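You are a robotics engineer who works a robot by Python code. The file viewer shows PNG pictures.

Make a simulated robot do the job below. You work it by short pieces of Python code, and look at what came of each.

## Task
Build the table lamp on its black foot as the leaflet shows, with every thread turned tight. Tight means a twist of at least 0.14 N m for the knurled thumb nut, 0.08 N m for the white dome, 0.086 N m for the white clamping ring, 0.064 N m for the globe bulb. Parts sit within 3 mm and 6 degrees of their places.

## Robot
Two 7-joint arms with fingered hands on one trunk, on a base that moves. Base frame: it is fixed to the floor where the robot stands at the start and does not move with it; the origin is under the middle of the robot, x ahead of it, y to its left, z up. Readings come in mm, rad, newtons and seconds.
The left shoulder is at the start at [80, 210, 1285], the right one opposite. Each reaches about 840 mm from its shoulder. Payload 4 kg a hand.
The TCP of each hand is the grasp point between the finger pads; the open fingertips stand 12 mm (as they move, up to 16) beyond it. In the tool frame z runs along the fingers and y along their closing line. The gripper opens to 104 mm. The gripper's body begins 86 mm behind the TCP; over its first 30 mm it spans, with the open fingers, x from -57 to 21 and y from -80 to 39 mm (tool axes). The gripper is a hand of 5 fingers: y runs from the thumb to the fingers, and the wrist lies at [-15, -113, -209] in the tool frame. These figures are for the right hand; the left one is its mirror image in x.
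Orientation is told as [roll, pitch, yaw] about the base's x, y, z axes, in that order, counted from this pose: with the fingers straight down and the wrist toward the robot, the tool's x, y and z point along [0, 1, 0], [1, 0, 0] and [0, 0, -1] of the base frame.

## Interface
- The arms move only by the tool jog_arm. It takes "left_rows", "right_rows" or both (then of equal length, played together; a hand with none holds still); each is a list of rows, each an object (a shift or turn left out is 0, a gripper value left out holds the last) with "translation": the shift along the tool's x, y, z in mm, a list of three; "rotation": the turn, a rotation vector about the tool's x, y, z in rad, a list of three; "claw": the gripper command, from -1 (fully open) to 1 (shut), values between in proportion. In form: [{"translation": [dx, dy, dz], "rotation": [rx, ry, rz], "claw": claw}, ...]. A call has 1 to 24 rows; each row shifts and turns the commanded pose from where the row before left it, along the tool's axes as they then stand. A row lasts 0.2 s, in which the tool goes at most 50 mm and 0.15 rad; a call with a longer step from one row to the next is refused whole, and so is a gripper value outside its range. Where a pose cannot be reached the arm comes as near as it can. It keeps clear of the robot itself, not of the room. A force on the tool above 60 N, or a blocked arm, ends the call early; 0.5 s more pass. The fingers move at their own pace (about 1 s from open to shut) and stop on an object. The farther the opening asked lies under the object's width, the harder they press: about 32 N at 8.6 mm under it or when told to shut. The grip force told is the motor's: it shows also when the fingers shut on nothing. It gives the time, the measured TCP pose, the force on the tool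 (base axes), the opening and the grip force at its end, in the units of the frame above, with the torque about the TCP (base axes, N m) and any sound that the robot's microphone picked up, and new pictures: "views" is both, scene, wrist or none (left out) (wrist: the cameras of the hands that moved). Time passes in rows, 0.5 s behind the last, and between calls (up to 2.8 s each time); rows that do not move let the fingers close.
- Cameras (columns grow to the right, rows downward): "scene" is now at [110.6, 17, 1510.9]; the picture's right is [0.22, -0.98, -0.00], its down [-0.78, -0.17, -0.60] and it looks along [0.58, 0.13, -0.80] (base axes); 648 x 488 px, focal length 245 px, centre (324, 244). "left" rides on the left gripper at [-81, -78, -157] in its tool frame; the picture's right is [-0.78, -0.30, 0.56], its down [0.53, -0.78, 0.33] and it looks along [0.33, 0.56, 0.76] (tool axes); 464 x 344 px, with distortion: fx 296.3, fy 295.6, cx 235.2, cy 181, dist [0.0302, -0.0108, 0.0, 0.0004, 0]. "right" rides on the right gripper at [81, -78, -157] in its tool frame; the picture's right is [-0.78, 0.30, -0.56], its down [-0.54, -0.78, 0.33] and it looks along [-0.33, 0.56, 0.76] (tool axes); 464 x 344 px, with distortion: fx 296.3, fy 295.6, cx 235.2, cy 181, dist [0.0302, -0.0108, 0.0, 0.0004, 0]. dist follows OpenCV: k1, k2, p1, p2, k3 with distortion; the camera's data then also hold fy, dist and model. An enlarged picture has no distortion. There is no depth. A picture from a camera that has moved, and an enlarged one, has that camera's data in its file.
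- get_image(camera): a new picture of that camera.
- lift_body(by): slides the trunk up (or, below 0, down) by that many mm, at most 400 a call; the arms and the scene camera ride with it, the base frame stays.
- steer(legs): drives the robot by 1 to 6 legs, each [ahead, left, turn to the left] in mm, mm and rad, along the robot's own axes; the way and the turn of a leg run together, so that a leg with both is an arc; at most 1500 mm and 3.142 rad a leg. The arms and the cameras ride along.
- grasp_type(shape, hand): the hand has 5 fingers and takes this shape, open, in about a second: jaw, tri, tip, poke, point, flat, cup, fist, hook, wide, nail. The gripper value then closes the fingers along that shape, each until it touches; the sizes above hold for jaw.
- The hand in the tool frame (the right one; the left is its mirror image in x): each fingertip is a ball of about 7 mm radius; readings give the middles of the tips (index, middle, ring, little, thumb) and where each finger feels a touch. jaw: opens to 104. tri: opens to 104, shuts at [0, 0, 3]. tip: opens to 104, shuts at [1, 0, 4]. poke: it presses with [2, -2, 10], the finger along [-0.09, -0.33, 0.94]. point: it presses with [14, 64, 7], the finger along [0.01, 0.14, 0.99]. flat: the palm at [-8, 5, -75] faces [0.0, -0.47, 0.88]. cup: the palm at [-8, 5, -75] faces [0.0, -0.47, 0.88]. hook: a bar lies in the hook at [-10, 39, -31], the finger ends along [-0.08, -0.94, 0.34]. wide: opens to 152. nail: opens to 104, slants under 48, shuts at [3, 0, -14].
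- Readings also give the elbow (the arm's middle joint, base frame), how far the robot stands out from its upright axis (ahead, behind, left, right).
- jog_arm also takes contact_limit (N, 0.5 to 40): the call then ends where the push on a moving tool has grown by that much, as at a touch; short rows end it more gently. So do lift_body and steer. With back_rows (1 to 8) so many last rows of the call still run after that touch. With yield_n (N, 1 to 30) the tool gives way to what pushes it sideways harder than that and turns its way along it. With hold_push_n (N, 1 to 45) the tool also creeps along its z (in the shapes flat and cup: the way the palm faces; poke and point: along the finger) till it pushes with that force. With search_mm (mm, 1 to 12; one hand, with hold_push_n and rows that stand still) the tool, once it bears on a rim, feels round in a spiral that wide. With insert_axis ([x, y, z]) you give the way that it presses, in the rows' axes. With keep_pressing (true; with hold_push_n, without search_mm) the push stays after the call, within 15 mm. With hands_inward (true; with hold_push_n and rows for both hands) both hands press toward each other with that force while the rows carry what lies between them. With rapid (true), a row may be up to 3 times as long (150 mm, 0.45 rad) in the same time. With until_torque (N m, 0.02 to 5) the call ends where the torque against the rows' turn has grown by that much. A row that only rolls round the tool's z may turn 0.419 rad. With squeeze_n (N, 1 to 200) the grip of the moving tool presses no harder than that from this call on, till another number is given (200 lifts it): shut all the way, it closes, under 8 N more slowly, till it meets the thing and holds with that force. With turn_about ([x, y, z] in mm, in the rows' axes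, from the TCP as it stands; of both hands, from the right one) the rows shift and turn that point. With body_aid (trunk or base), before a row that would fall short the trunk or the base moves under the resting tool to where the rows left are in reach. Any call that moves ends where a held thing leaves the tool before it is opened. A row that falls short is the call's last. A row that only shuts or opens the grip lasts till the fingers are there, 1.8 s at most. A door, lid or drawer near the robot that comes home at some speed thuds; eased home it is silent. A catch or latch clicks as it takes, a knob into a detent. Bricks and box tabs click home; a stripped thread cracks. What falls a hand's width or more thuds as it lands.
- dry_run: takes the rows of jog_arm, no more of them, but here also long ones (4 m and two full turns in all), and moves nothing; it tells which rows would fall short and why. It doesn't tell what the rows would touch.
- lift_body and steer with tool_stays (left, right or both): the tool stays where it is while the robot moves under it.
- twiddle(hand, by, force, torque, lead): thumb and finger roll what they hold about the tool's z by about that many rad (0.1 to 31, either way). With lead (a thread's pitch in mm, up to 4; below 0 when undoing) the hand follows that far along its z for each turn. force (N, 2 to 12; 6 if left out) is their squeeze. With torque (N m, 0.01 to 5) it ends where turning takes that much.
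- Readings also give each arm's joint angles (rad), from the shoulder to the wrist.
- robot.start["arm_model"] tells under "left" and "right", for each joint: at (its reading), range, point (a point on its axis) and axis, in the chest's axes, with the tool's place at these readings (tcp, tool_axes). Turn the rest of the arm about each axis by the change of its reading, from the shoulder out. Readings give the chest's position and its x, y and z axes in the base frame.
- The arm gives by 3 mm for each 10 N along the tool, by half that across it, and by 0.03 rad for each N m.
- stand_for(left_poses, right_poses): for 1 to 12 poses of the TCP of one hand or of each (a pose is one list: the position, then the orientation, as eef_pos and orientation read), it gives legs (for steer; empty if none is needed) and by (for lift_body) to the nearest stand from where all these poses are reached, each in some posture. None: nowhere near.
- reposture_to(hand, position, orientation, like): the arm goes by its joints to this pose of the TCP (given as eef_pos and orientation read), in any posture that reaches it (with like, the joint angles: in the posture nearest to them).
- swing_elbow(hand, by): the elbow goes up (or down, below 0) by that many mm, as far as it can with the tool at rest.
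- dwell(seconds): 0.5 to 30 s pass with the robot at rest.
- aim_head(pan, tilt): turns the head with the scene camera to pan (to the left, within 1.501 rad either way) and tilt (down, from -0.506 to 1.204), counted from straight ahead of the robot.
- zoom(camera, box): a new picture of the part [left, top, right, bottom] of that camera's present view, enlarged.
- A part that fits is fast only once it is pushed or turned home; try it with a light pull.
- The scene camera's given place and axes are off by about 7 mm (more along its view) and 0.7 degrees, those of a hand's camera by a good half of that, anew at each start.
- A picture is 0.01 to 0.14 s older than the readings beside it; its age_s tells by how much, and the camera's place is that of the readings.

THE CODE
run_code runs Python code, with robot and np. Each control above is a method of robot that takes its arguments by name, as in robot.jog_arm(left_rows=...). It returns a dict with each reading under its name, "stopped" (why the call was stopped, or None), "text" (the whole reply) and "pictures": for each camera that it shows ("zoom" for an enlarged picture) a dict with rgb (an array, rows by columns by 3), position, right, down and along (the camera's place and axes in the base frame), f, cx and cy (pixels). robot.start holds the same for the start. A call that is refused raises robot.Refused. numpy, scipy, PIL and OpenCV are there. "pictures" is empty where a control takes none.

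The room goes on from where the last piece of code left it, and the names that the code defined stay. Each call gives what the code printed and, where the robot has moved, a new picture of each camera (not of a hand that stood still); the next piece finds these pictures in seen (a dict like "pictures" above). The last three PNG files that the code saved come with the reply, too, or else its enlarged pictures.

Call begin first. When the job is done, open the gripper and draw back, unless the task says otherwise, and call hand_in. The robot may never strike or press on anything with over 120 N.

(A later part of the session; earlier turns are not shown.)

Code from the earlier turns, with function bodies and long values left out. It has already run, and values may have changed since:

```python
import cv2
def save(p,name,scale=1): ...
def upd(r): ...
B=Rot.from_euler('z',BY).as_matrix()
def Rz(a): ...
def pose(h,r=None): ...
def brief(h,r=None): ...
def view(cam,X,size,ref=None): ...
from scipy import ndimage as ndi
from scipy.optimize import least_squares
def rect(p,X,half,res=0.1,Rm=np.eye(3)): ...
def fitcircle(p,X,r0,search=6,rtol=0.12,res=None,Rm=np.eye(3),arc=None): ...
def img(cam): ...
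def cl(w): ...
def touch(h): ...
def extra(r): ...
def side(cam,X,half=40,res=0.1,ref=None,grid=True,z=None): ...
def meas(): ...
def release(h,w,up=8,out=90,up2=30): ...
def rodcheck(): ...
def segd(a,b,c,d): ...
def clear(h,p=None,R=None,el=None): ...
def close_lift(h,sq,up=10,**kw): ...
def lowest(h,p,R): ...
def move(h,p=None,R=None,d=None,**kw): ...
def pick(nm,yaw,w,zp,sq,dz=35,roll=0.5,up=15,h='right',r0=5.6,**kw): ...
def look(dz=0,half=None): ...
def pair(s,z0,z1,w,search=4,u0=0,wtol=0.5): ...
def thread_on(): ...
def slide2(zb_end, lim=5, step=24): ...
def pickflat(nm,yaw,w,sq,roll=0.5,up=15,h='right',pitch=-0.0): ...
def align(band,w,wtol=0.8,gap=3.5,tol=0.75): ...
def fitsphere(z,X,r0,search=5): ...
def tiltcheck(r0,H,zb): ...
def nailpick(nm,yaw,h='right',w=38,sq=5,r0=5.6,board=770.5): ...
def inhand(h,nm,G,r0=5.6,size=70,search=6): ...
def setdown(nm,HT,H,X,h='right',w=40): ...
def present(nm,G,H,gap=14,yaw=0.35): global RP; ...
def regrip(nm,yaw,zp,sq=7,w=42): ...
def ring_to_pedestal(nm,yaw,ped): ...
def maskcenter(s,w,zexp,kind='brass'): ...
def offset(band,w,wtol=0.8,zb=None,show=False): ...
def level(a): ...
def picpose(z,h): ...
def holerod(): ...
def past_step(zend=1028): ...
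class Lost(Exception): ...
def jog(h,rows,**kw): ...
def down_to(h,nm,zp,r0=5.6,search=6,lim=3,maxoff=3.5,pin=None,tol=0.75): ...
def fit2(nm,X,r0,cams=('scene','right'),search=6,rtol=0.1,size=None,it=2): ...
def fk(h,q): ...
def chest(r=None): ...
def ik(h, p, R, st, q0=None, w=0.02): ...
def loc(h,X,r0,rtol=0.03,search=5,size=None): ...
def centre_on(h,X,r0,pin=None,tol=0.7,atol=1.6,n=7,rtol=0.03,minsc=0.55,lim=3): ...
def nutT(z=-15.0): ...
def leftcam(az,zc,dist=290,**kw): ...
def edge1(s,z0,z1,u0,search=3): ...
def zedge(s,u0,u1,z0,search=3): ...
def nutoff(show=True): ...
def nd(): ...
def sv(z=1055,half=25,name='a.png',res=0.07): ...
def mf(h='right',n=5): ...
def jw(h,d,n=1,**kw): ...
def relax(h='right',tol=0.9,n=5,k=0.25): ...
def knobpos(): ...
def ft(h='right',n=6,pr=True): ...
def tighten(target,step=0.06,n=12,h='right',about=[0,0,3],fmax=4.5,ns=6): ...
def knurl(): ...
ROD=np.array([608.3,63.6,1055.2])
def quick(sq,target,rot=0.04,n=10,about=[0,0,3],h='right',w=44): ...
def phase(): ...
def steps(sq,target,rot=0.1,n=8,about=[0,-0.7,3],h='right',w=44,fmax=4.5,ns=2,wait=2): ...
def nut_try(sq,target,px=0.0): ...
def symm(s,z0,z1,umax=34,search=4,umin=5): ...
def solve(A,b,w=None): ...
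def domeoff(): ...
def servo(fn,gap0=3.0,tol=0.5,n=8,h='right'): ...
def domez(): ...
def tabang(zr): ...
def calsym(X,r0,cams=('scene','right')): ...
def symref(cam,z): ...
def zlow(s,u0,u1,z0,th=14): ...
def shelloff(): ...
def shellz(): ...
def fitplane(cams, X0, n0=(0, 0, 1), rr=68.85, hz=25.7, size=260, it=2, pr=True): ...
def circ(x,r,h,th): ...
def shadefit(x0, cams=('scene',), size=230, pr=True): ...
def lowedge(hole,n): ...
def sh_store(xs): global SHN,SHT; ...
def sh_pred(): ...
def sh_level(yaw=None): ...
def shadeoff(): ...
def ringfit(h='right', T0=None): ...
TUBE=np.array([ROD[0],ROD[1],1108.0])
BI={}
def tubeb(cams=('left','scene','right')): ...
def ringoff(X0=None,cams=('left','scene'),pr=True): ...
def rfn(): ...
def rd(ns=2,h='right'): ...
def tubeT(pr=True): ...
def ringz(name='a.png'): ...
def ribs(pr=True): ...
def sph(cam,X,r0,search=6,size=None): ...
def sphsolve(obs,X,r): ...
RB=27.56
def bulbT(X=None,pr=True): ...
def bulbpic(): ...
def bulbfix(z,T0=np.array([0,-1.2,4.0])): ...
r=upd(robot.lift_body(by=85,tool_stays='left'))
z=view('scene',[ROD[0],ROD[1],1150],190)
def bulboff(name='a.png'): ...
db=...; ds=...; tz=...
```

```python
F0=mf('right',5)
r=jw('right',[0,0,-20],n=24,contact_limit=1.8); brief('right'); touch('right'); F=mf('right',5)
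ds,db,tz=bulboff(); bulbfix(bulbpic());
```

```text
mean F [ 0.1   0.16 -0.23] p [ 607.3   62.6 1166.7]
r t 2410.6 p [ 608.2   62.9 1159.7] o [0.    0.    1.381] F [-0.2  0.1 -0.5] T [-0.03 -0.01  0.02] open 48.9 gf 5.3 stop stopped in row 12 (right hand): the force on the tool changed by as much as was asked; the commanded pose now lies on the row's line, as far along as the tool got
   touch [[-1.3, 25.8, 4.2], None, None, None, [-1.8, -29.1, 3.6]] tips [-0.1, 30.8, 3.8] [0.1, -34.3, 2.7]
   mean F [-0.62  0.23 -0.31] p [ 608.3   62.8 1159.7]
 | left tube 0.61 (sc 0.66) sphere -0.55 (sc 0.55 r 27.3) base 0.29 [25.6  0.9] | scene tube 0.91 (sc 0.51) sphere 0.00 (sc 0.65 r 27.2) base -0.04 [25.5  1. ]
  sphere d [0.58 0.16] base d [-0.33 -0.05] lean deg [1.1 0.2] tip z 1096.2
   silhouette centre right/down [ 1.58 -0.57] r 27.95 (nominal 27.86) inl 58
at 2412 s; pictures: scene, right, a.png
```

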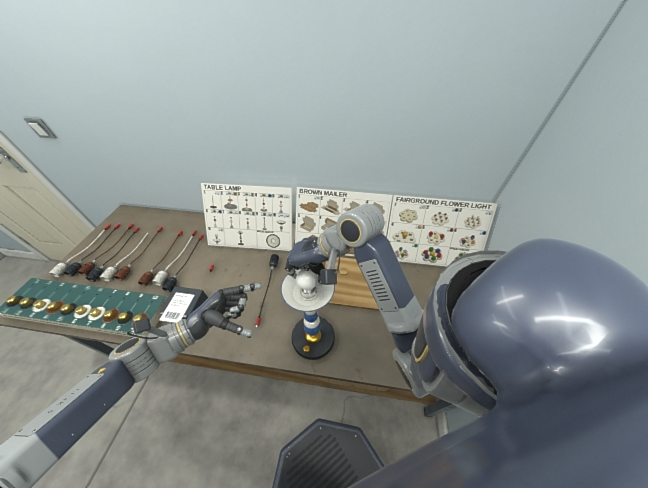

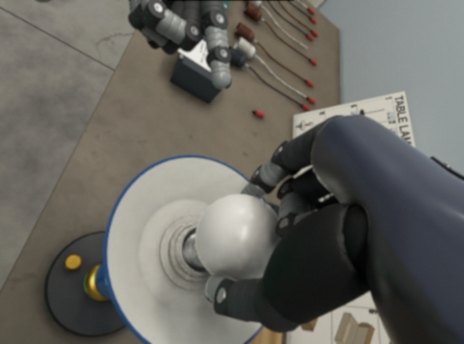

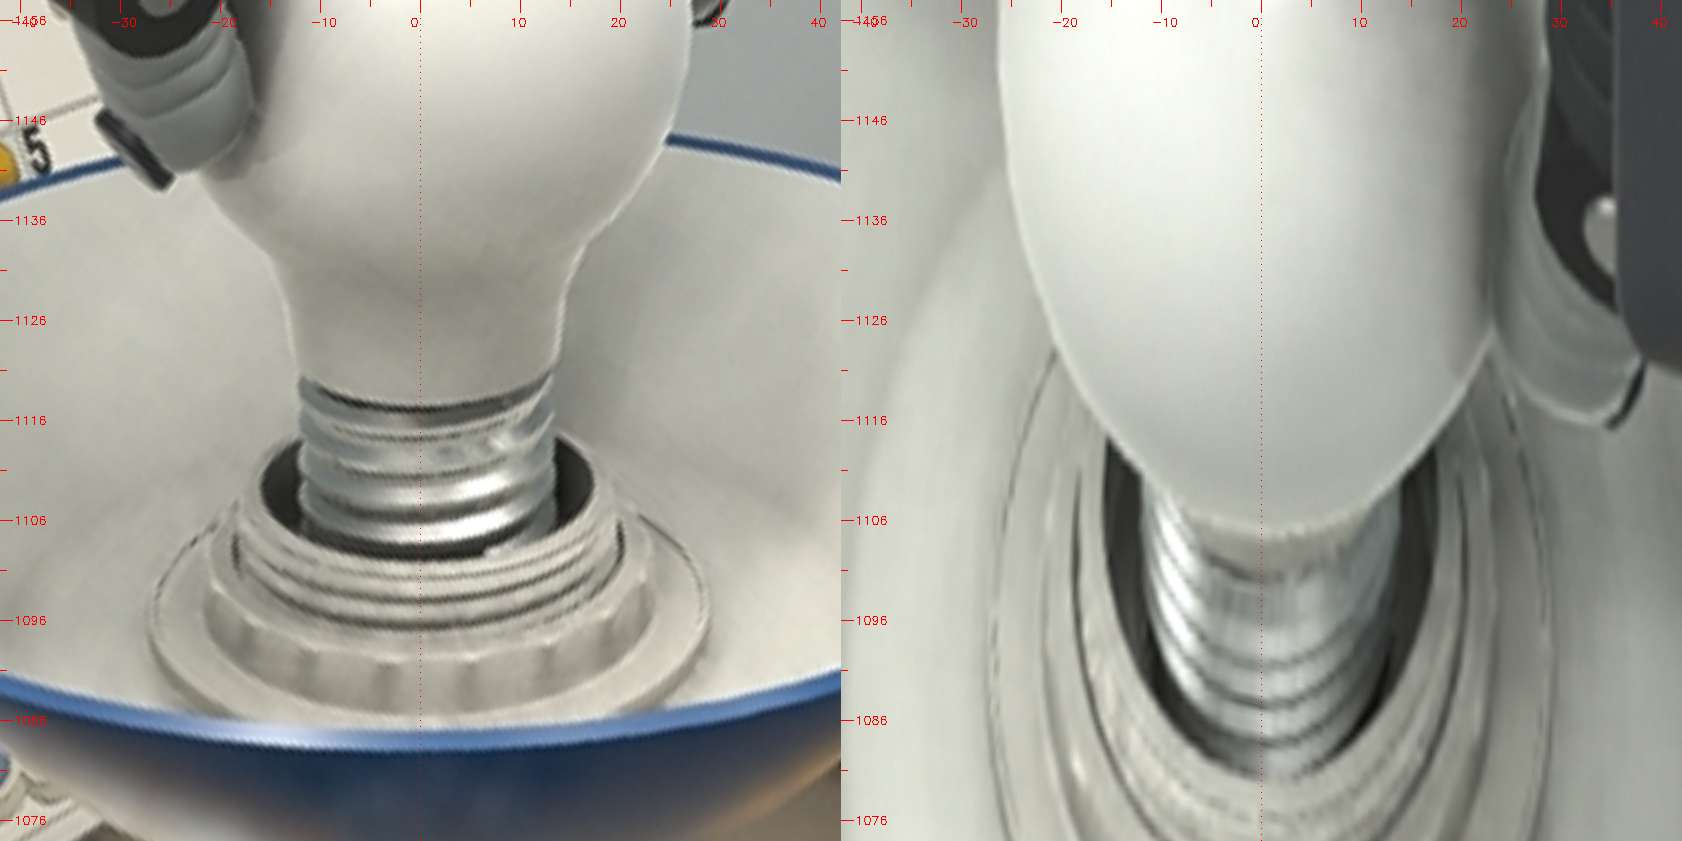

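```python
r=jw('right',[0,0,-14],n=20,contact_limit=2.5); brief('right'); touch('right'); F=mf('right',5)
ds,db,tz=bulboff(); bulbfix(bulbpic());
```

```text
r t 2413.0 p [ 607.9   62.8 1159.6] o [0.    0.    1.381] F [ 0.6  0.4 -1. ] T [ 0.    0.01 -0.01] open 49.3 gf 5.3 stop stopped in row 4 (right hand): the force on the tool changed by as much as was asked; the commanded pose now lies on the row's line, as far along as the tool got
   touch [[-1.2, 26.0, 3.8], None, None, None, [-1.8, -28.3, 3.0]] tips [-0.1, 30.8, 3.8] [0.1, -34.3, 2.7]
   mean F [-0.28  0.61 -0.3 ] p [ 608.    62.9 1159.6]
 | left tube 0.53 (sc 0.68) sphere -0.52 (sc 0.56 r 27.3) base 0.32 [25.5  0.9] | scene tube 0.86 (sc 0.50) sphere -0.01 (sc 0.65 r 27.2) base -0.01 [25.5  1. ]
  sphere d [0.54 0.16] base d [-0.34 -0.08] lean deg [1.  0.3] tip z 1096.1
   silhouette centre right/down [ 1.6  -0.85] r 27.94 (nominal 27.86) inl 56
at 2414 s; pictures: scene, a.png
```

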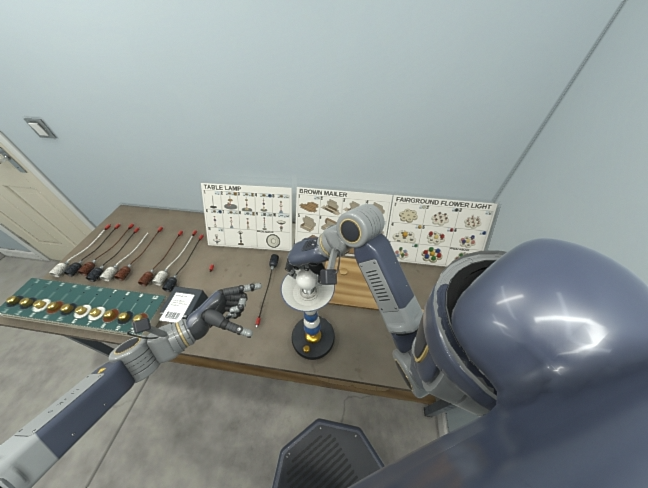

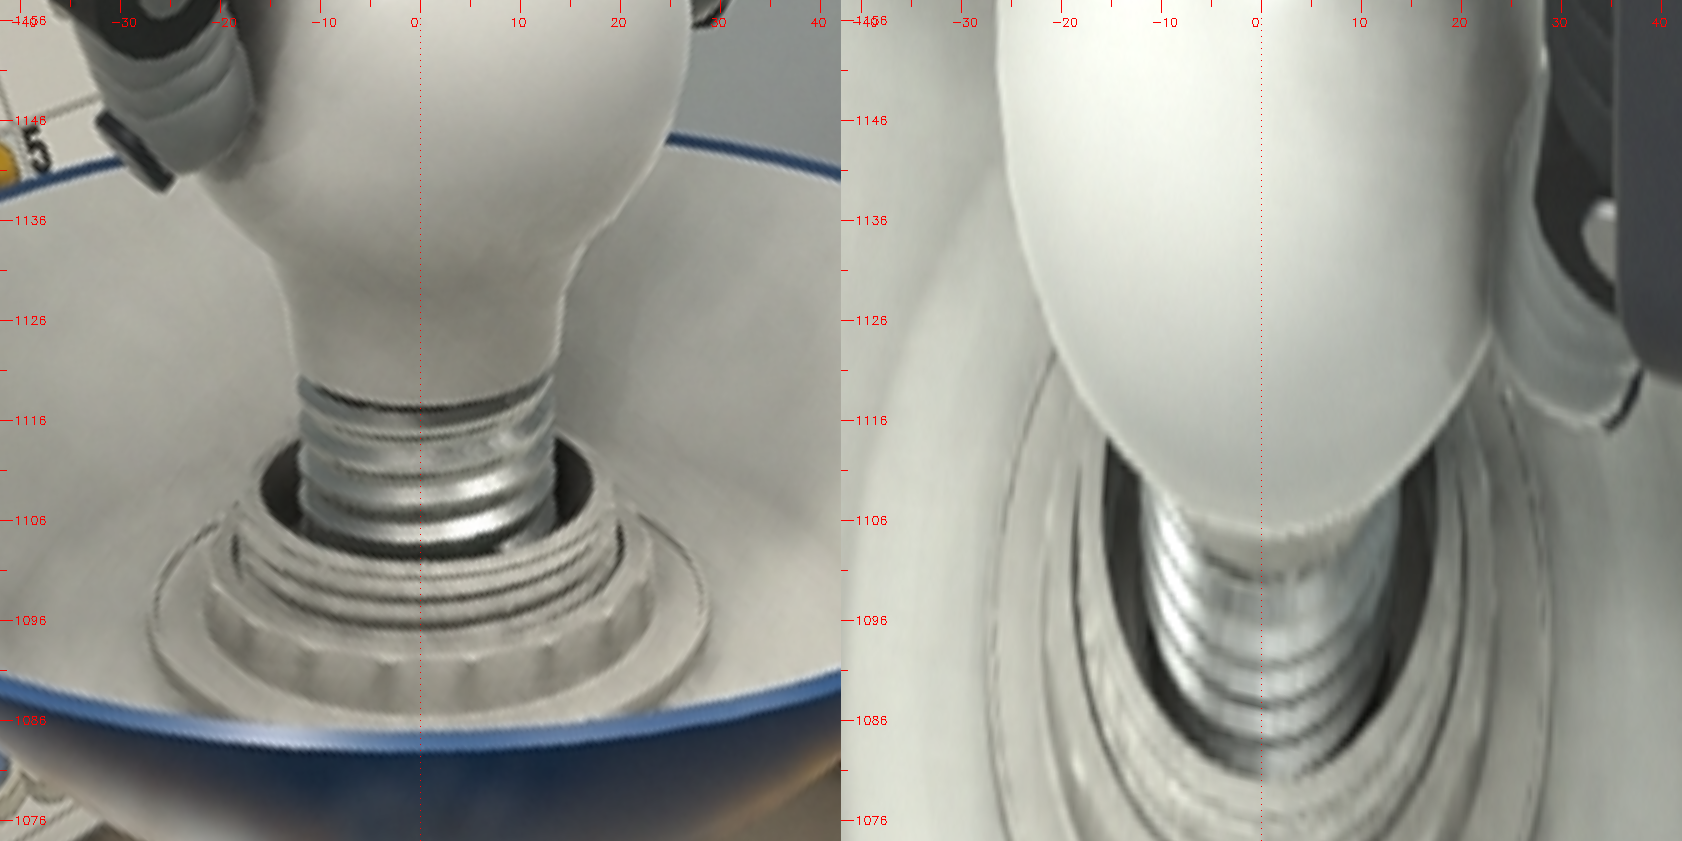

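```python
def bz(name='a.png',pr=True):
    s=side('left',[ROD[0],ROD[1],1125],42,res=0.1); save(s['im'],name); n,res=s['n'],s['res']
    raw=cv2.GaussianBlur(s['raw'].astype(np.float32).mean(2),(0,0),1.2); c0=int(n+0.5/res); col=raw[:,c0-20:c0+20].mean(1); zz=1125+(n-np.arange(len(col)))*res; g=np.gradient(col)
    pk=[(float(round(zz[i],1)),round(float(g[i]),1)) for i in range(1,len(g)-1) if 1098<zz[i]<1122 and abs(g[i])>5 and abs(g[i])>=abs(g[i-1]) and abs(g[i])>abs(g[i+1])]
    if pr: print('   edges',pk)
    return s
bz('b.png')
r=jog('right',[{}]*5,hold_push_n=2.5); brief('right'); print(B.T@np.array(r['right_mean force'])); bz()
AB=[-1.0,-1.8,3.6]
for i in range(3):
    r=jog('right',[{'rotation':[0,0,0.06]}]*3,turn_about=AB,hold_push_n=2.5); T,F=rd(); bz()
    if np.hypot(*F[:2])>3 or T>0.05: break
ds,db,tz=bulboff('c.png')
```

```text
edges [(1117.5, -20.9), (1116.8, 11.8), (1115.2, 7.1), (1114.5, -13.9), (1113.9, 10.7), (1110.8, -12.3), (1110.2, 11.6), (1109.3, 6.1), (1107.7, -12.2), (1107.0, -9.3), (1105.7, 19.0), (1103.9, -27.1), (1101.9, 23.8), (1100.6, -12.4), (1100.0, 10.0), (1098.4, -16.7)]
r t 2415.2 p [ 606.9   62.9 1159.3] o [0.    0.    1.381] F [-0.1 -0.3  2.7] T [ 0.   -0.02  0.  ] open 49.3 gf 5.0 stop None
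[0.326 0.951 1.82 ]
   edges [(1117.4, -21.8), (1116.7, 12.6), (1115.1, 7.0), (1114.4, -14.2), (1113.8, 11.0), (1110.7, -13.7), (1110.1, 13.2), (1107.6, -11.6), (1106.9, -10.1), (1105.6, 20.2), (1103.8, -28.8), (1101.8, 25.5), (1100.5, -12.4), (1099.9, 9.9), (1098.3, -17.9)]
   yaw 1.20 z 1159.3 Tz [0.06 0.02 0.  ] mean 0.027 Ftool [ 0.4  1.2 -1.2] gf 4.8 open 49.3 touch [[-0.8, 26.4, 4.0], [-2.5, -26.8, 1.6]]
   edges [(1117.4, -19.3), (1116.8, 11.5), (1115.2, 6.0), (1114.5, -12.8), (1113.9, 10.5), (1110.8, -12.6), (1110.2, 11.5), (1109.3, 6.3), (1107.7, -11.6), (1106.9, -9.5), (1105.6, 19.2), (1103.8, -26.5), (1101.9, 23.2), (1100.6, -12.8), (1100.0, 10.3), (1098.4, -16.5)]
   yaw 1.02 z 1157.8 Tz [ 0.01 -0.01 -0.02] mean -0.007 Ftool [-0.1  1.3 -0.8] gf 5.2 open 48.9 touch [[-0.4, 25.4, 3.7], [-2.1, -26.8, 3.6]]
   edges [(1117.3, -19.2), (1116.7, 9.4), (1115.2, 7.3), (1114.5, -13.9), (1113.9, 10.8), (1110.8, -12.5), (1110.2, 11.4), (1109.3, 6.2), (1107.6, -12.2), (1107.0, -9.2), (1105.6, 20.4), (1103.9, -28.3), (1101.9, 25.0), (1100.6, -13.2), (1100.0, 10.8), (1098.4, -17.2)]
   yaw 0.84 z 1158.7 Tz [0.   0.04 0.  ] mean 0.013 Ftool [ 0.4  1.4 -1.8] gf 5.1 open 48.6 touch [[-1.3, 26.4, 3.7], [-1.4, -27.0, 3.1]]
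   edges [(1117.1, -16.5), (1116.6, 7.0), (1115.1, 7.3), (1114.4, -13.3), (1113.8, 10.3), (1110.7, -12.6), (1110.1, 11.8), (1107.6, -9.7), (1106.9, -10.3), (1105.6, 19.5), (1103.8, -27.3), (1101.8, 24.0), (1100.5, -12.3), (1099.9, 10.7), (1098.3, -17.0)]
 | left tube 0.65 (sc 0.68) sphere -0.55 (sc 0.67 r 27.1) base 0.41 [24.9  0.9] | scene tube 0.80 (sc 0.34) sphere 4.60 (sc 0.21 r 28.9) base 0.59 [26.4  0.9]
  sphere d [ 3.69 -3.75] base d [-0.03 -0.62] lean deg [ 4.3 -3.7] tip z 1095.2
at 2420 s; pictures: scene, right, b.png, a.png, c.png
```

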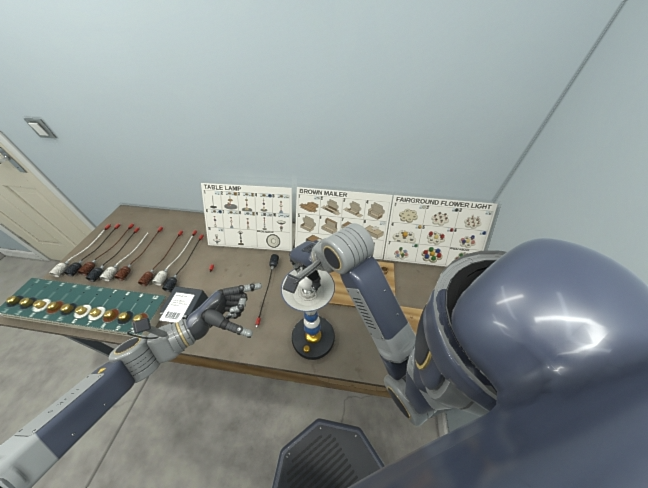

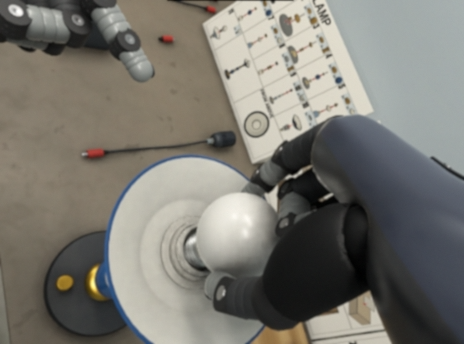

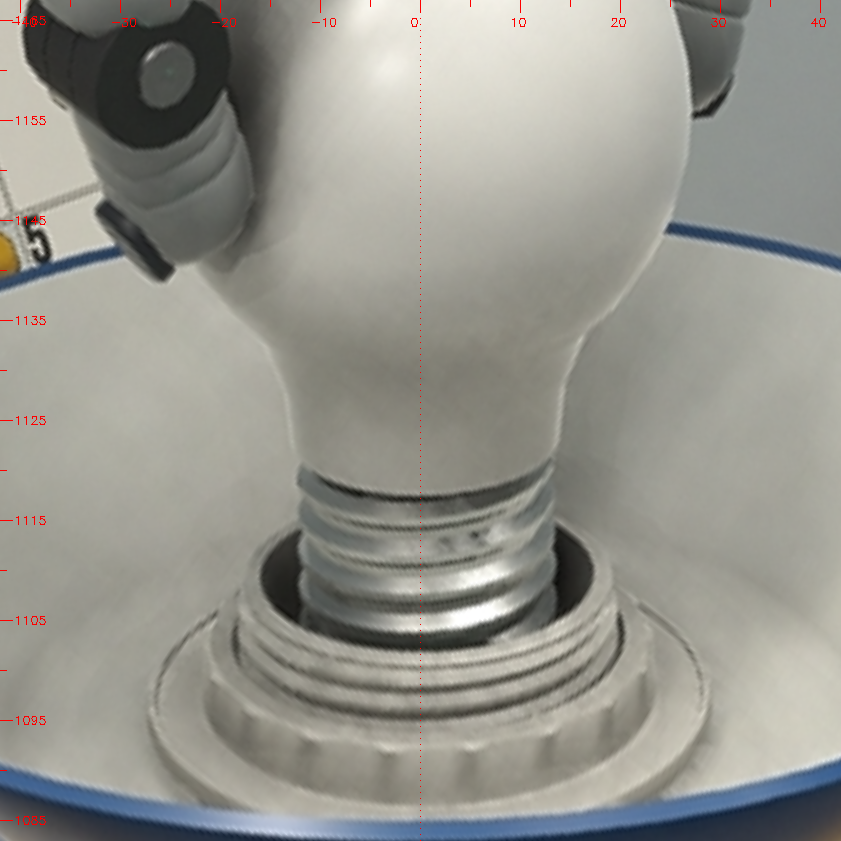

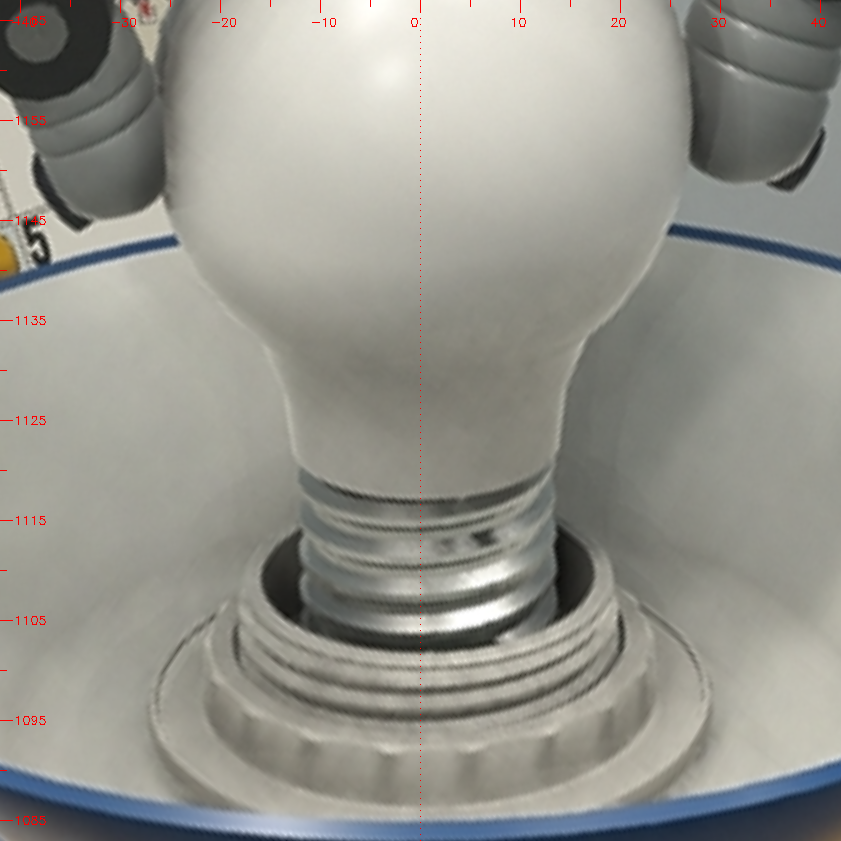

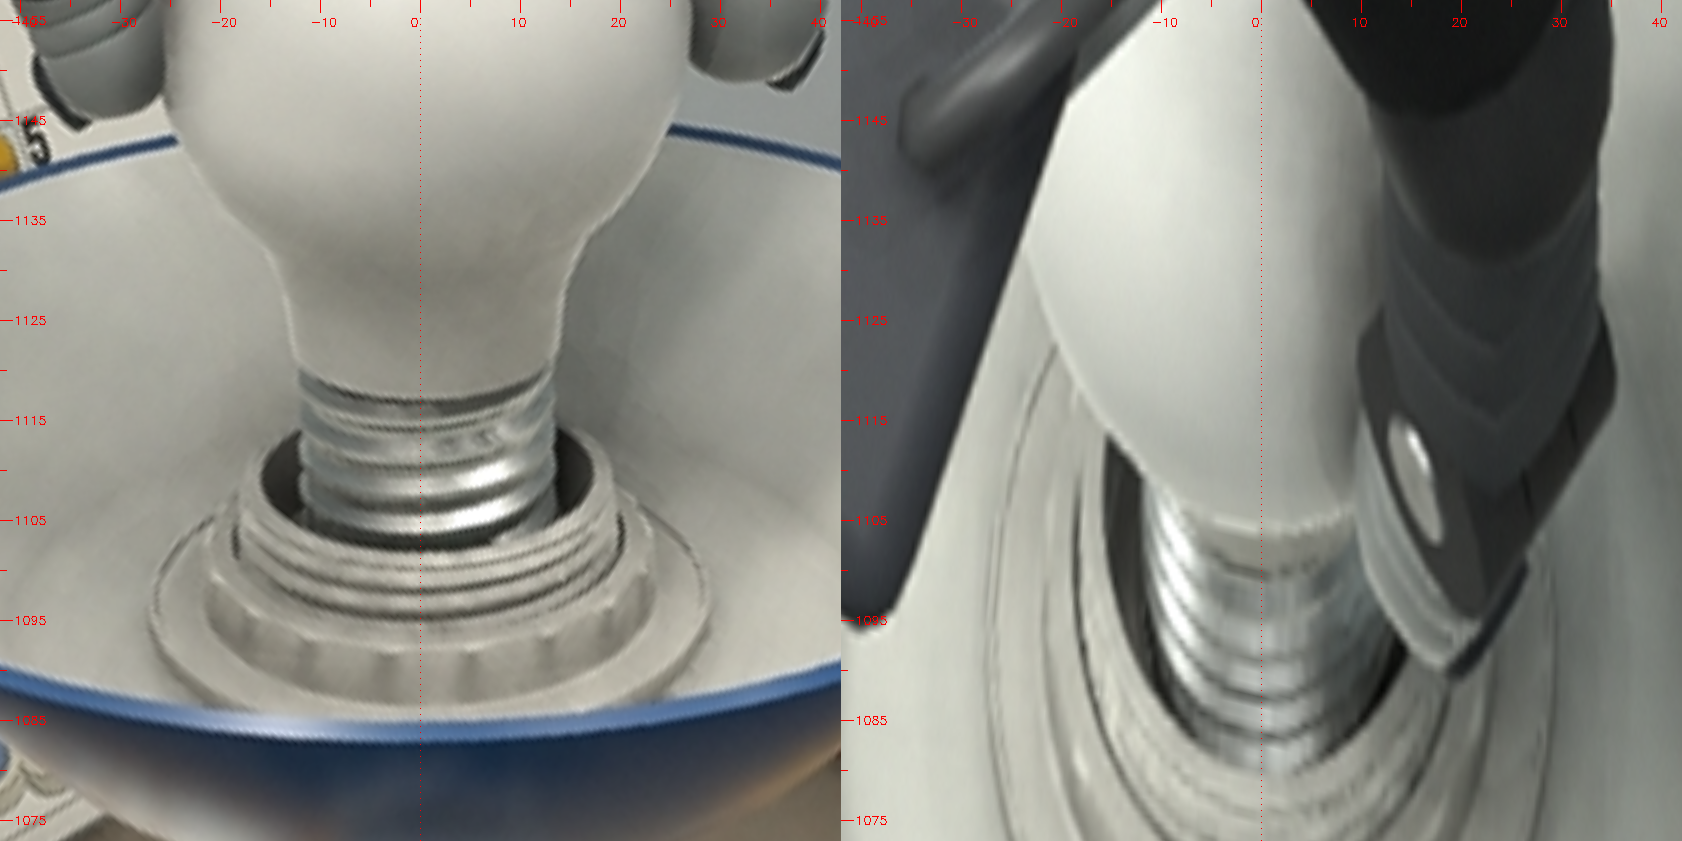

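```python
for i in range(2):
    r=jog('right',[{'rotation':[0,0,0.06]}]*3,turn_about=AB,hold_push_n=2.5); T,F=rd(); bz()
    if np.hypot(*F[:2])>3 or T>0.05: break
clear('right')
for i in range(4):
    jw('right',[0,0,0.6]); F=mf('right',4); bz()
    if F[2]<-1.8: break
touch('right')
```

```text
yaw 0.66 z 1158.5 Tz [0.03 0.03 0.01] mean 0.023 Ftool [ 1.2  1.3 -1.5] gf 4.9 open 48.5 touch [[-0.7, 26.9, 3.9], [-2.8, -26.9, 3.4]]
   edges [(1117.4, -15.2), (1116.9, 6.2), (1115.5, 7.8), (1114.8, -15.1), (1114.2, 12.0), (1111.0, -13.7), (1110.5, 11.9), (1109.6, 7.3), (1107.9, -13.8), (1107.2, -10.1), (1105.9, 21.2), (1104.1, -27.0), (1102.2, 23.5), (1100.9, -11.5), (1100.3, 11.5), (1098.7, -18.1)]
   yaw 0.49 z 1158.4 Tz [0.01 0.01 0.  ] mean 0.007 Ftool [ 1.2  1.9 -1.8] gf 5.3 open 48.6 touch [[-0.5, 28.3, 4.1], [-0.7, -27.4, 3.3]]
   edges [(1117.4, -11.1), (1115.6, 6.1), (1114.9, -13.6), (1114.3, 11.2), (1111.1, -12.6), (1110.6, 11.3), (1109.7, 8.9), (1108.0, -15.8), (1107.3, -8.2), (1106.0, 18.8), (1104.2, -24.8), (1102.3, 21.5), (1101.0, -9.4), (1100.4, 7.9), (1098.9, -15.6), (1098.1, 13.8)]
   clr rod: forearm 199 wrist 157 cam 182 palm 95 | elbow [ 396. -184. 1154.] wrist [ 514.   -3. 1367.] q [ 0.8   0.14 -0.94  2.22 -0.14 -1.7   0.36]
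   mean F [1.57 2.5  0.  ] p [ 608.9   64.3 1157.4]
   edges [(1117.2, -12.6), (1115.4, 8.0), (1114.7, -12.6), (1114.1, 9.8), (1110.9, -12.6), (1110.3, 10.5), (1109.5, 8.5), (1107.8, -15.0), (1107.1, -8.5), (1105.8, 20.1), (1104.0, -26.6), (1102.0, 22.0), (1100.7, -10.8), (1100.1, 9.0), (1098.6, -15.9)]
   mean F [ 1.52  2.45 -0.81] p [ 609.    64.  1157.5]
   edges [(1117.4, -11.9), (1115.6, 5.9), (1114.8, -13.2), (1114.3, 10.9), (1111.1, -13.3), (1110.5, 11.1), (1109.6, 9.4), (1108.0, -16.1), (1107.3, -8.0), (1105.9, 19.2), (1104.2, -25.4), (1102.2, 22.5), (1100.9, -10.4), (1100.4, 9.2), (1098.8, -16.5)]
   mean F [ 0.35  1.67 -0.57] p [ 608.4   63.  1158.9]
   edges [(1117.5, -12.3), (1115.8, 7.7), (1115.0, -13.6), (1114.4, 10.6), (1111.3, -12.1), (1110.7, 11.1), (1109.8, 7.3), (1108.2, -14.2), (1107.4, -8.0), (1106.1, 19.0), (1104.3, -23.6), (1102.4, 21.5), (1101.1, -8.8), (1100.5, 7.9), (1099.0, -15.2), (1098.2, 13.6)]
   mean F [ 0.25  1.58 -1.01] p [ 608.4   63.1 1158.8]
   edges [(1117.6, -12.6), (1115.8, 8.0), (1115.1, -14.1), (1114.5, 11.2), (1111.3, -12.6), (1110.7, 11.3), (1109.8, 7.5), (1108.2, -15.1), (1107.5, -8.2), (1106.2, 19.1), (1104.4, -24.9), (1102.5, 21.5), (1101.2, -9.8), (1100.6, 8.1), (1099.1, -15.8), (1098.3, 13.6)]
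   touch [[-0.7, 25.5, 3.6], None, None, None, [-0.4, -27.1, 3.4]] tips [0.1, 30.9, 4.2] [-0.4, -32.3, 2.9]
at 2429 s; pictures: scene, right, a.png
```

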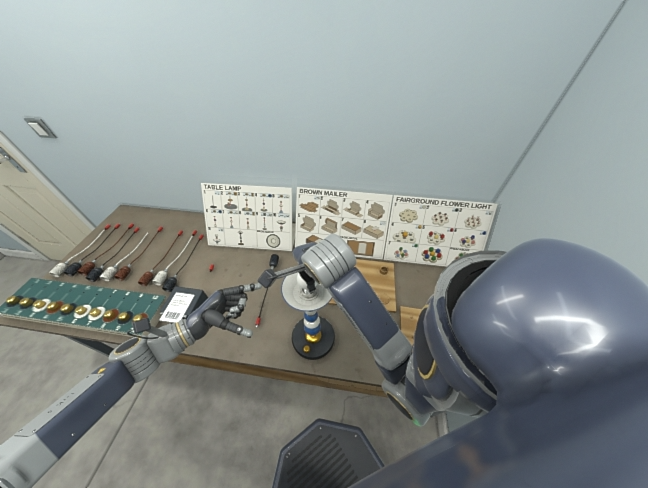

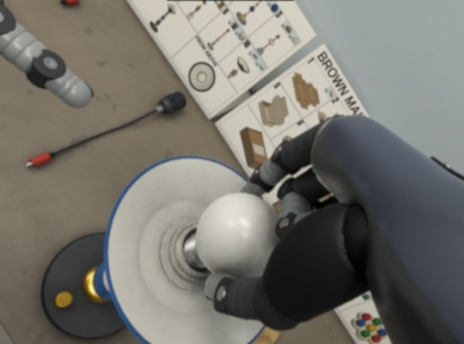

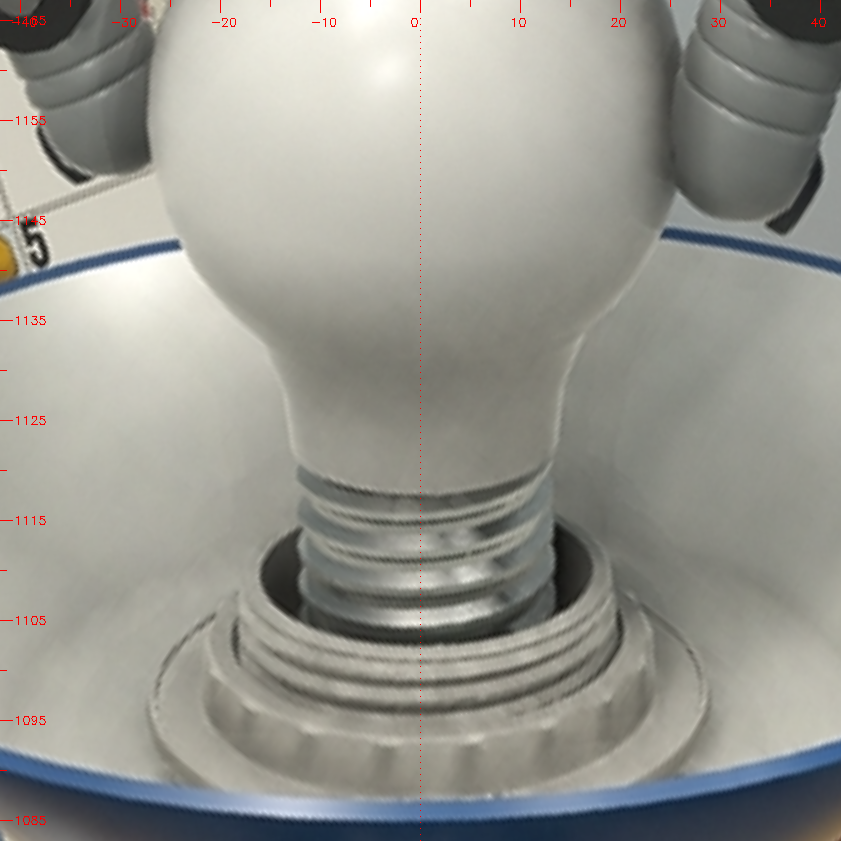

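```python
jw('right',[0,0,1.5]); jog('right',[{'claw':cl(60)}]); brief('right'); touch('right'); bz('b.png')
jw('right',[0,0,2.5]); jog('right',[{'rotation':[0,0,-0.1]}]*2,turn_about=AB); 
def bulbC(pr=True):
    # globe centre in the tool frame, from the hand camera's outline
    p,R=pose('right'); T0=R.T@(BC-p); z=view('right',BC,115); pp,RR=picpose(z,'right')
    for it in range(2):
        X=pp+RR@T0; d=X-z['position']; D=np.linalg.norm(d); d/=D
        a=np.cross(d,RR@[0,0,-1.]); a/=np.linalg.norm(a); b=np.cross(a,d)
        im,n=rect(z,X,36,0.1,np.stack([b,-a,d],1)); g=cv2.GaussianBlur(im.astype(np.float32),(0,0),2); pts=[]
        for t in np.radians(np.arange(-20,262,3.)):
            rr=np.arange(23.5,32,0.05) if it==0 else np.arange(26.3,29.3,0.05); xs=n+rr/0.1*np.cos(t); ys=n+rr/0.1*np.sin(t)
            v=np.stack([ndi.map_coordinates(g[...,k],[ys,xs],order=1) for k in range(3)],1); G=np.linalg.norm(np.gradient(v,axis=0),axis=1); j=G.argmax(); pts.append([rr[j]*np.cos(t),rr[j]*np.sin(t)])
        pts=np.array(pts); r0=RB*D/np.sqrt(D*D-RB*RB); best=None; rng=np.random.default_rng(0)
        for k in range(40):
            s=least_squares(lambda q:np.append(np.hypot(*(pts-q[:2]).T)-q[2],3*(q[2]-r0)),[*rng.uniform(-2.5,2.5,2),r0],loss='cauchy',f_scale=0.12)
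            if best is None or s.cost<best.cost: best=s
        s=best; Y=X+s.x[0]*a-s.x[1]*b; dd=Y-z['position']; dd/=np.linalg.norm(dd)
        C=z['position']+dd*(BC[2]-z['position'][2])/dd[2]; T0=RR.T@(C-pp)
    for p_ in pts: cv2.circle(im,(int(n+p_[0]/0.1),int(n+p_[1]/0.1)),2,(255,0,0),-1)
    if pr: print('   globe in tool',T0.round(1),'r %.2f/%.2f'%(s.x[2],r0),'inl',(np.abs(s.fun)<0.2).sum(),'world',C.round(1))
    return T0,im
def globez():
    z=view('left',[ROD[0],ROD[1],1135],150); f=fitsphere(z,BC+[0,0,1],27.6,search=6); ft_=fitcircle(z,TUBE+BI['left'],16.75,search=4,rtol=0.015,res=0.12)
    o=z['position']; d=f['X']-o; dt=ft_['X']-o; D=np.hypot(*(ROD-o)[:2]); zc=o[2]+d[2]*D/np.hypot(*d[:2]); zt=o[2]+dt[2]*D/np.hypot(*dt[:2])
    e=np.array([dt[1],-dt[0],0]); e/=np.linalg.norm(e)
    print('   globe over tube top %.2f, lateral %.2f (sc %.2f %.2f)'%(zc-zt,(f['X']-ft_['X'])@e,f['score'],ft_['score'])); return 1108+zc-zt
BC=np.array([ROD[0],ROD[1],1154.5]); BC[2]=globez(); T,im=bulbC(); save(im,'c.png'); brief('right'); touch('right'); bz()
```

```text
r t 2431.1 p [ 609.5   63.1 1159.2] o [-0.004 -0.005  0.486] F [ 0.4  0.1 -0.3] T [-0.01 -0.02  0.01] open 62.9 gf 0.0 stop None
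   touch None tips [0.4, 37.8, 4.4] [0.1, -39.4, 2.8]
   edges [(1117.8, -11.8), (1116.0, 7.2), (1115.3, -14.1), (1114.7, 11.5), (1111.5, -13.5), (1110.9, 12.1), (1110.0, 7.1), (1108.4, -15.5), (1107.7, -8.7), (1106.4, 19.2), (1104.6, -25.2), (1102.7, 23.5), (1101.4, -12.2), (1100.8, 10.1), (1099.3, -15.9), (1098.5, 14.7)]
   globe over tube top 46.40, lateral -0.52 (sc 0.66 0.66)
   globe in tool [-1.9 -0.5 10.4] r 28.06/27.84 inl 70 world [ 611.7   59.5 1154.4]
r t 2432.6 p [ 608.6   62.8 1164.3] o [-0.007 -0.005  0.681] F [0.  0.  0.1] T [0.02 0.01 0.01] open 63.1 gf 0.1 stop None
   touch None tips [0.4, 37.8, 4.4] [0.1, -39.4, 2.8]
   edges [(1117.8, -13.6), (1116.0, 9.2), (1115.3, -15.9), (1114.7, 13.3), (1111.5, -14.8), (1110.9, 13.8), (1110.0, 6.0), (1108.4, -15.1), (1107.7, -9.6), (1106.3, 20.6), (1104.6, -27.2), (1102.7, 25.3), (1101.4, -12.0), (1100.8, 10.1), (1099.3, -17.8), (1098.4, 15.9)]
at 2433 s; pictures: scene, right, b.png, c.png, a.png
```

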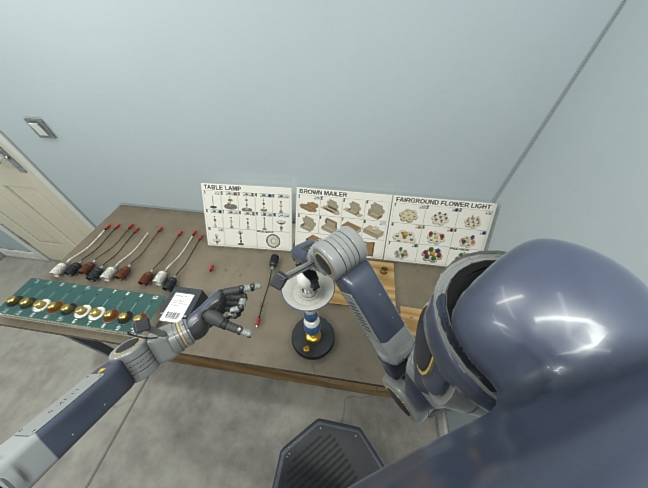

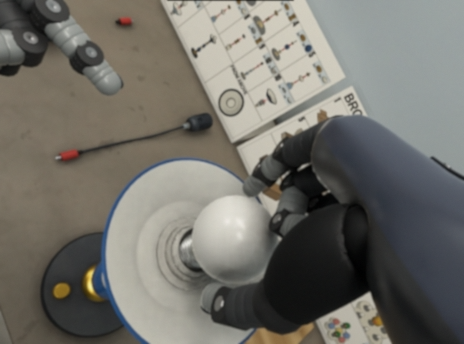

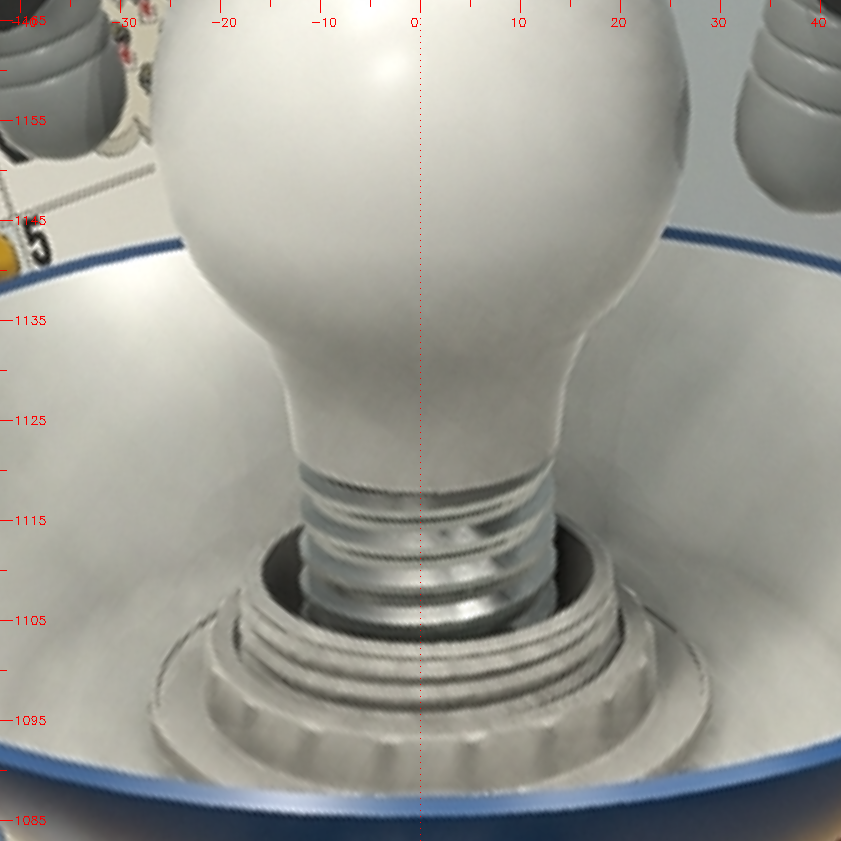

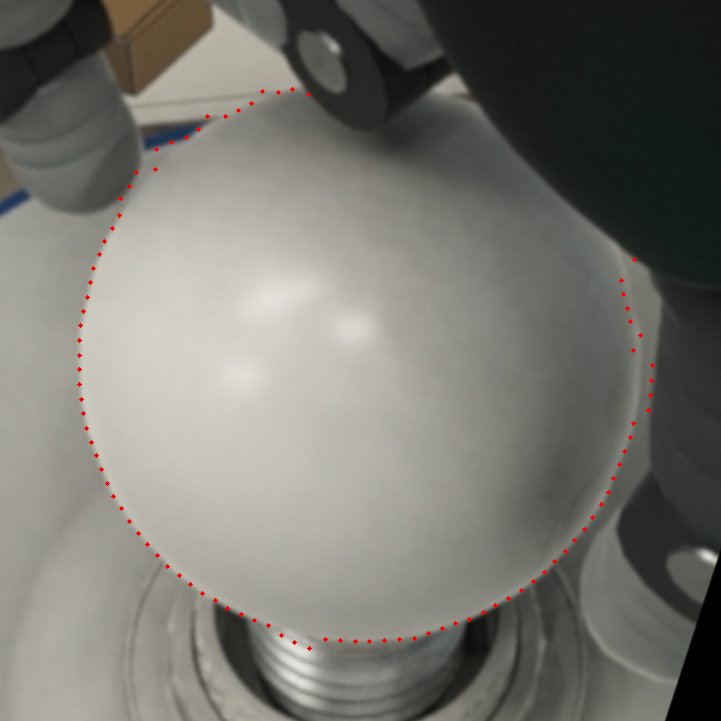

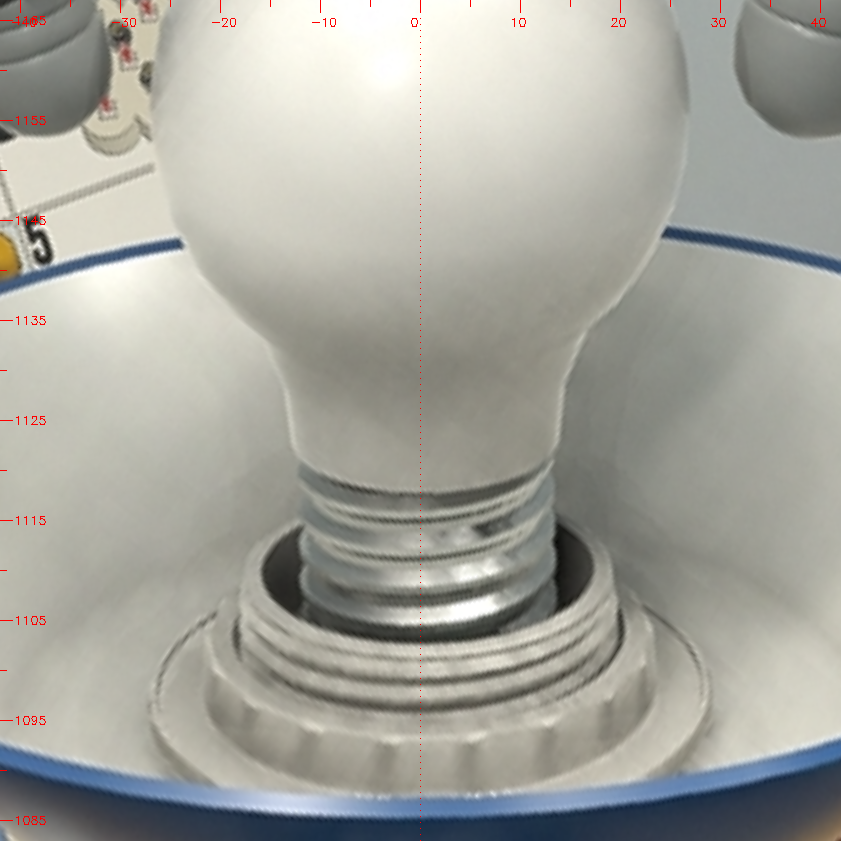

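```python
jog('right',[{'translation':[-1.3,0,1.5]}]); T,im=bulbC()
jog('right',[{'claw':cl(57)}]); touch('right')
r=upd(robot.twiddle(hand='right',by=4.0,force=2.2,lead=4.0,torque=0.05)); extra(r); brief('right'); touch('right')
BC[2]-=2.5; BC[2]=globez(); T,im=bulbC(); s=side('left',[ROD[0],ROD[1],1145],60,res=0.14); save(s['im'],'b.png'); bz();
```

```text
globe in tool [ 0.  -0.7  7.5] r 27.85/27.85 inl 81 world [ 610.4   60.5 1154.4]
   touch None tips [-0.4, 36.3, 4.4] [-0.3, -36.7, 3.1]
  >> fingers rolled: 3.962
  >> strokes: 8
r t 2452.3 p [ 608.7   62.4 1159.6] o [-0.006 -0.002  0.686] F [ 0.1 -0.   0.5] T [-0.02 -0.01 -0.02] open 72.1 gf 0.1 stop None
   touch None tips [10.1, 34.8, 4.5] [-10.4, -35.0, 4.0]
   globe over tube top 43.64, lateral -0.59 (sc 0.67 0.56)
   globe in tool [ 3.6 -0.5  7.1] r 27.78/27.85 inl 74 world [ 609.2   64.6 1151.6]
   edges [(1113.0, -16.6), (1112.4, 7.8), (1110.9, 9.5), (1110.1, -12.5), (1109.5, 9.7), (1106.3, -9.3), (1105.0, 16.0), (1103.2, -22.2), (1101.1, 23.8), (1099.8, -10.3), (1099.2, 9.2)]
at 2452 s; pictures: scene, right, b.png, a.png
```

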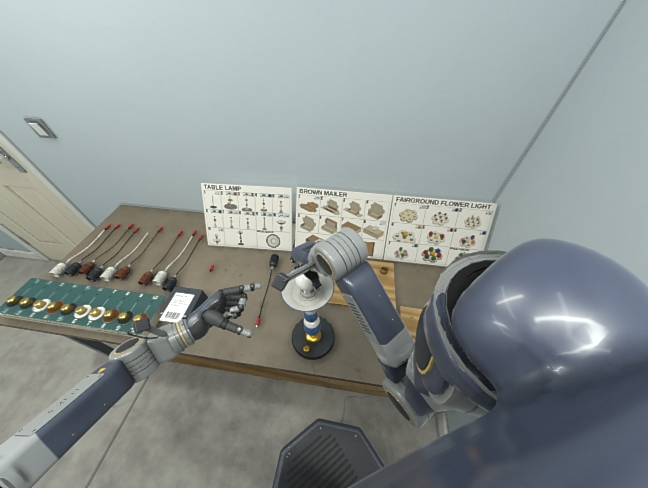

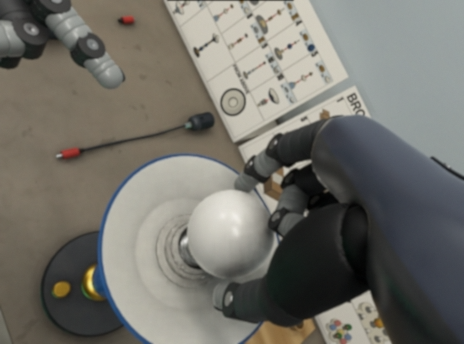

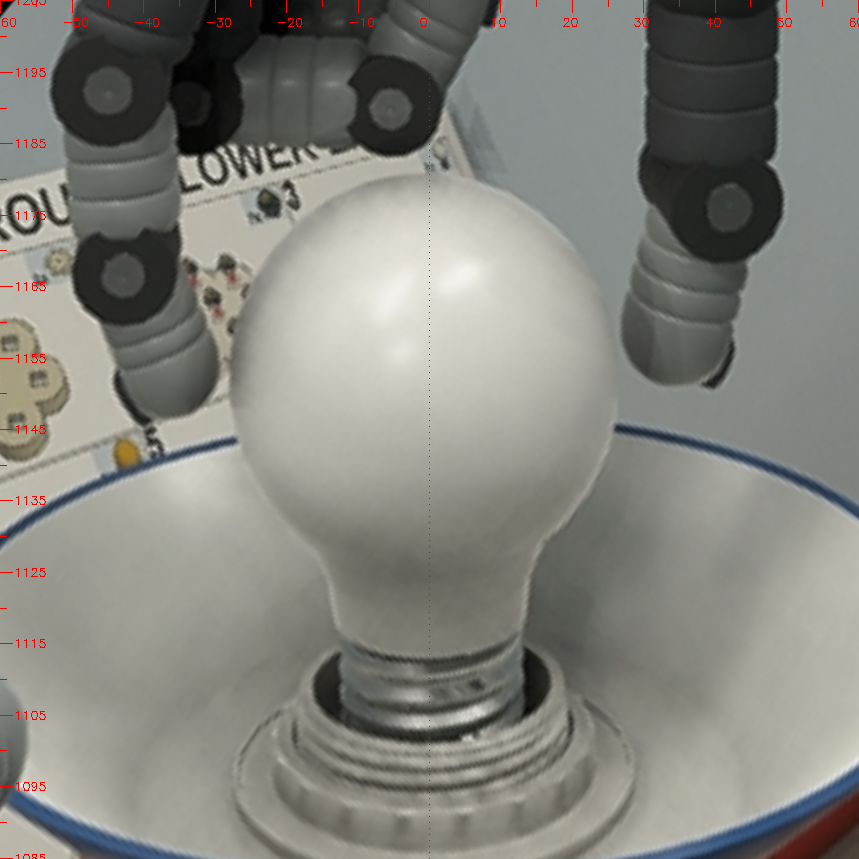

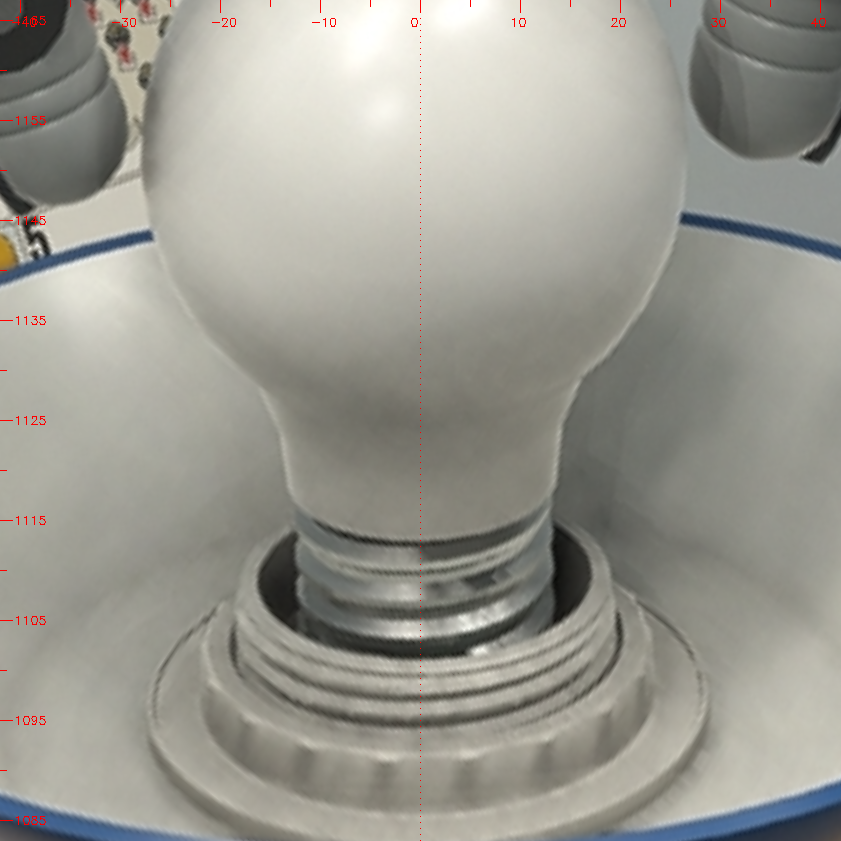

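```python
knobpos(); x,hole,n,zs=shadefit([608,62,1117,0,0]); save(zs[0]['rgb'],'b.png',1.3)
print(chest()[0]); brief('left'); brief('right'); mf('right',4)
z=img('left'); save(z,'a.png',2)
T,im=bulbC(); save(im,'c.png')
```

```text
knob [552.89  74.68 800.  ] r 9.51 sc 0.97
   rim [ 608.5   63.2 1117.8] tilt deg [0.5 1.6] hole [ 608.3   62.5 1092.1] n [106] rms 0.01
[ 167.568  -60.898 1451.8  ]
l t 2452.3 p [ 514.3  172.1 1156.2] o [-1.452  0.005  0.136] F [-0.9  0.7 -0.8] T [-0.02  0.02 -0.01] open 98.7 gf 0.1 stop None
r t 2452.3 p [ 608.7   62.4 1159.6] o [-0.006 -0.002  0.686] F [ 0.1 -0.   0.5] T [-0.02 -0.01 -0.02] open 72.1 gf 0.1 stop None
   mean F [-0.02  0.26 -0.16] p [ 608.7   62.3 1159.7]
   globe in tool [ 3.7 -0.5  7.1] r 27.77/27.85 inl 82 world [ 609.2   64.6 1151.6]
at 2453 s; pictures: scene, b.png, a.png, c.png
```

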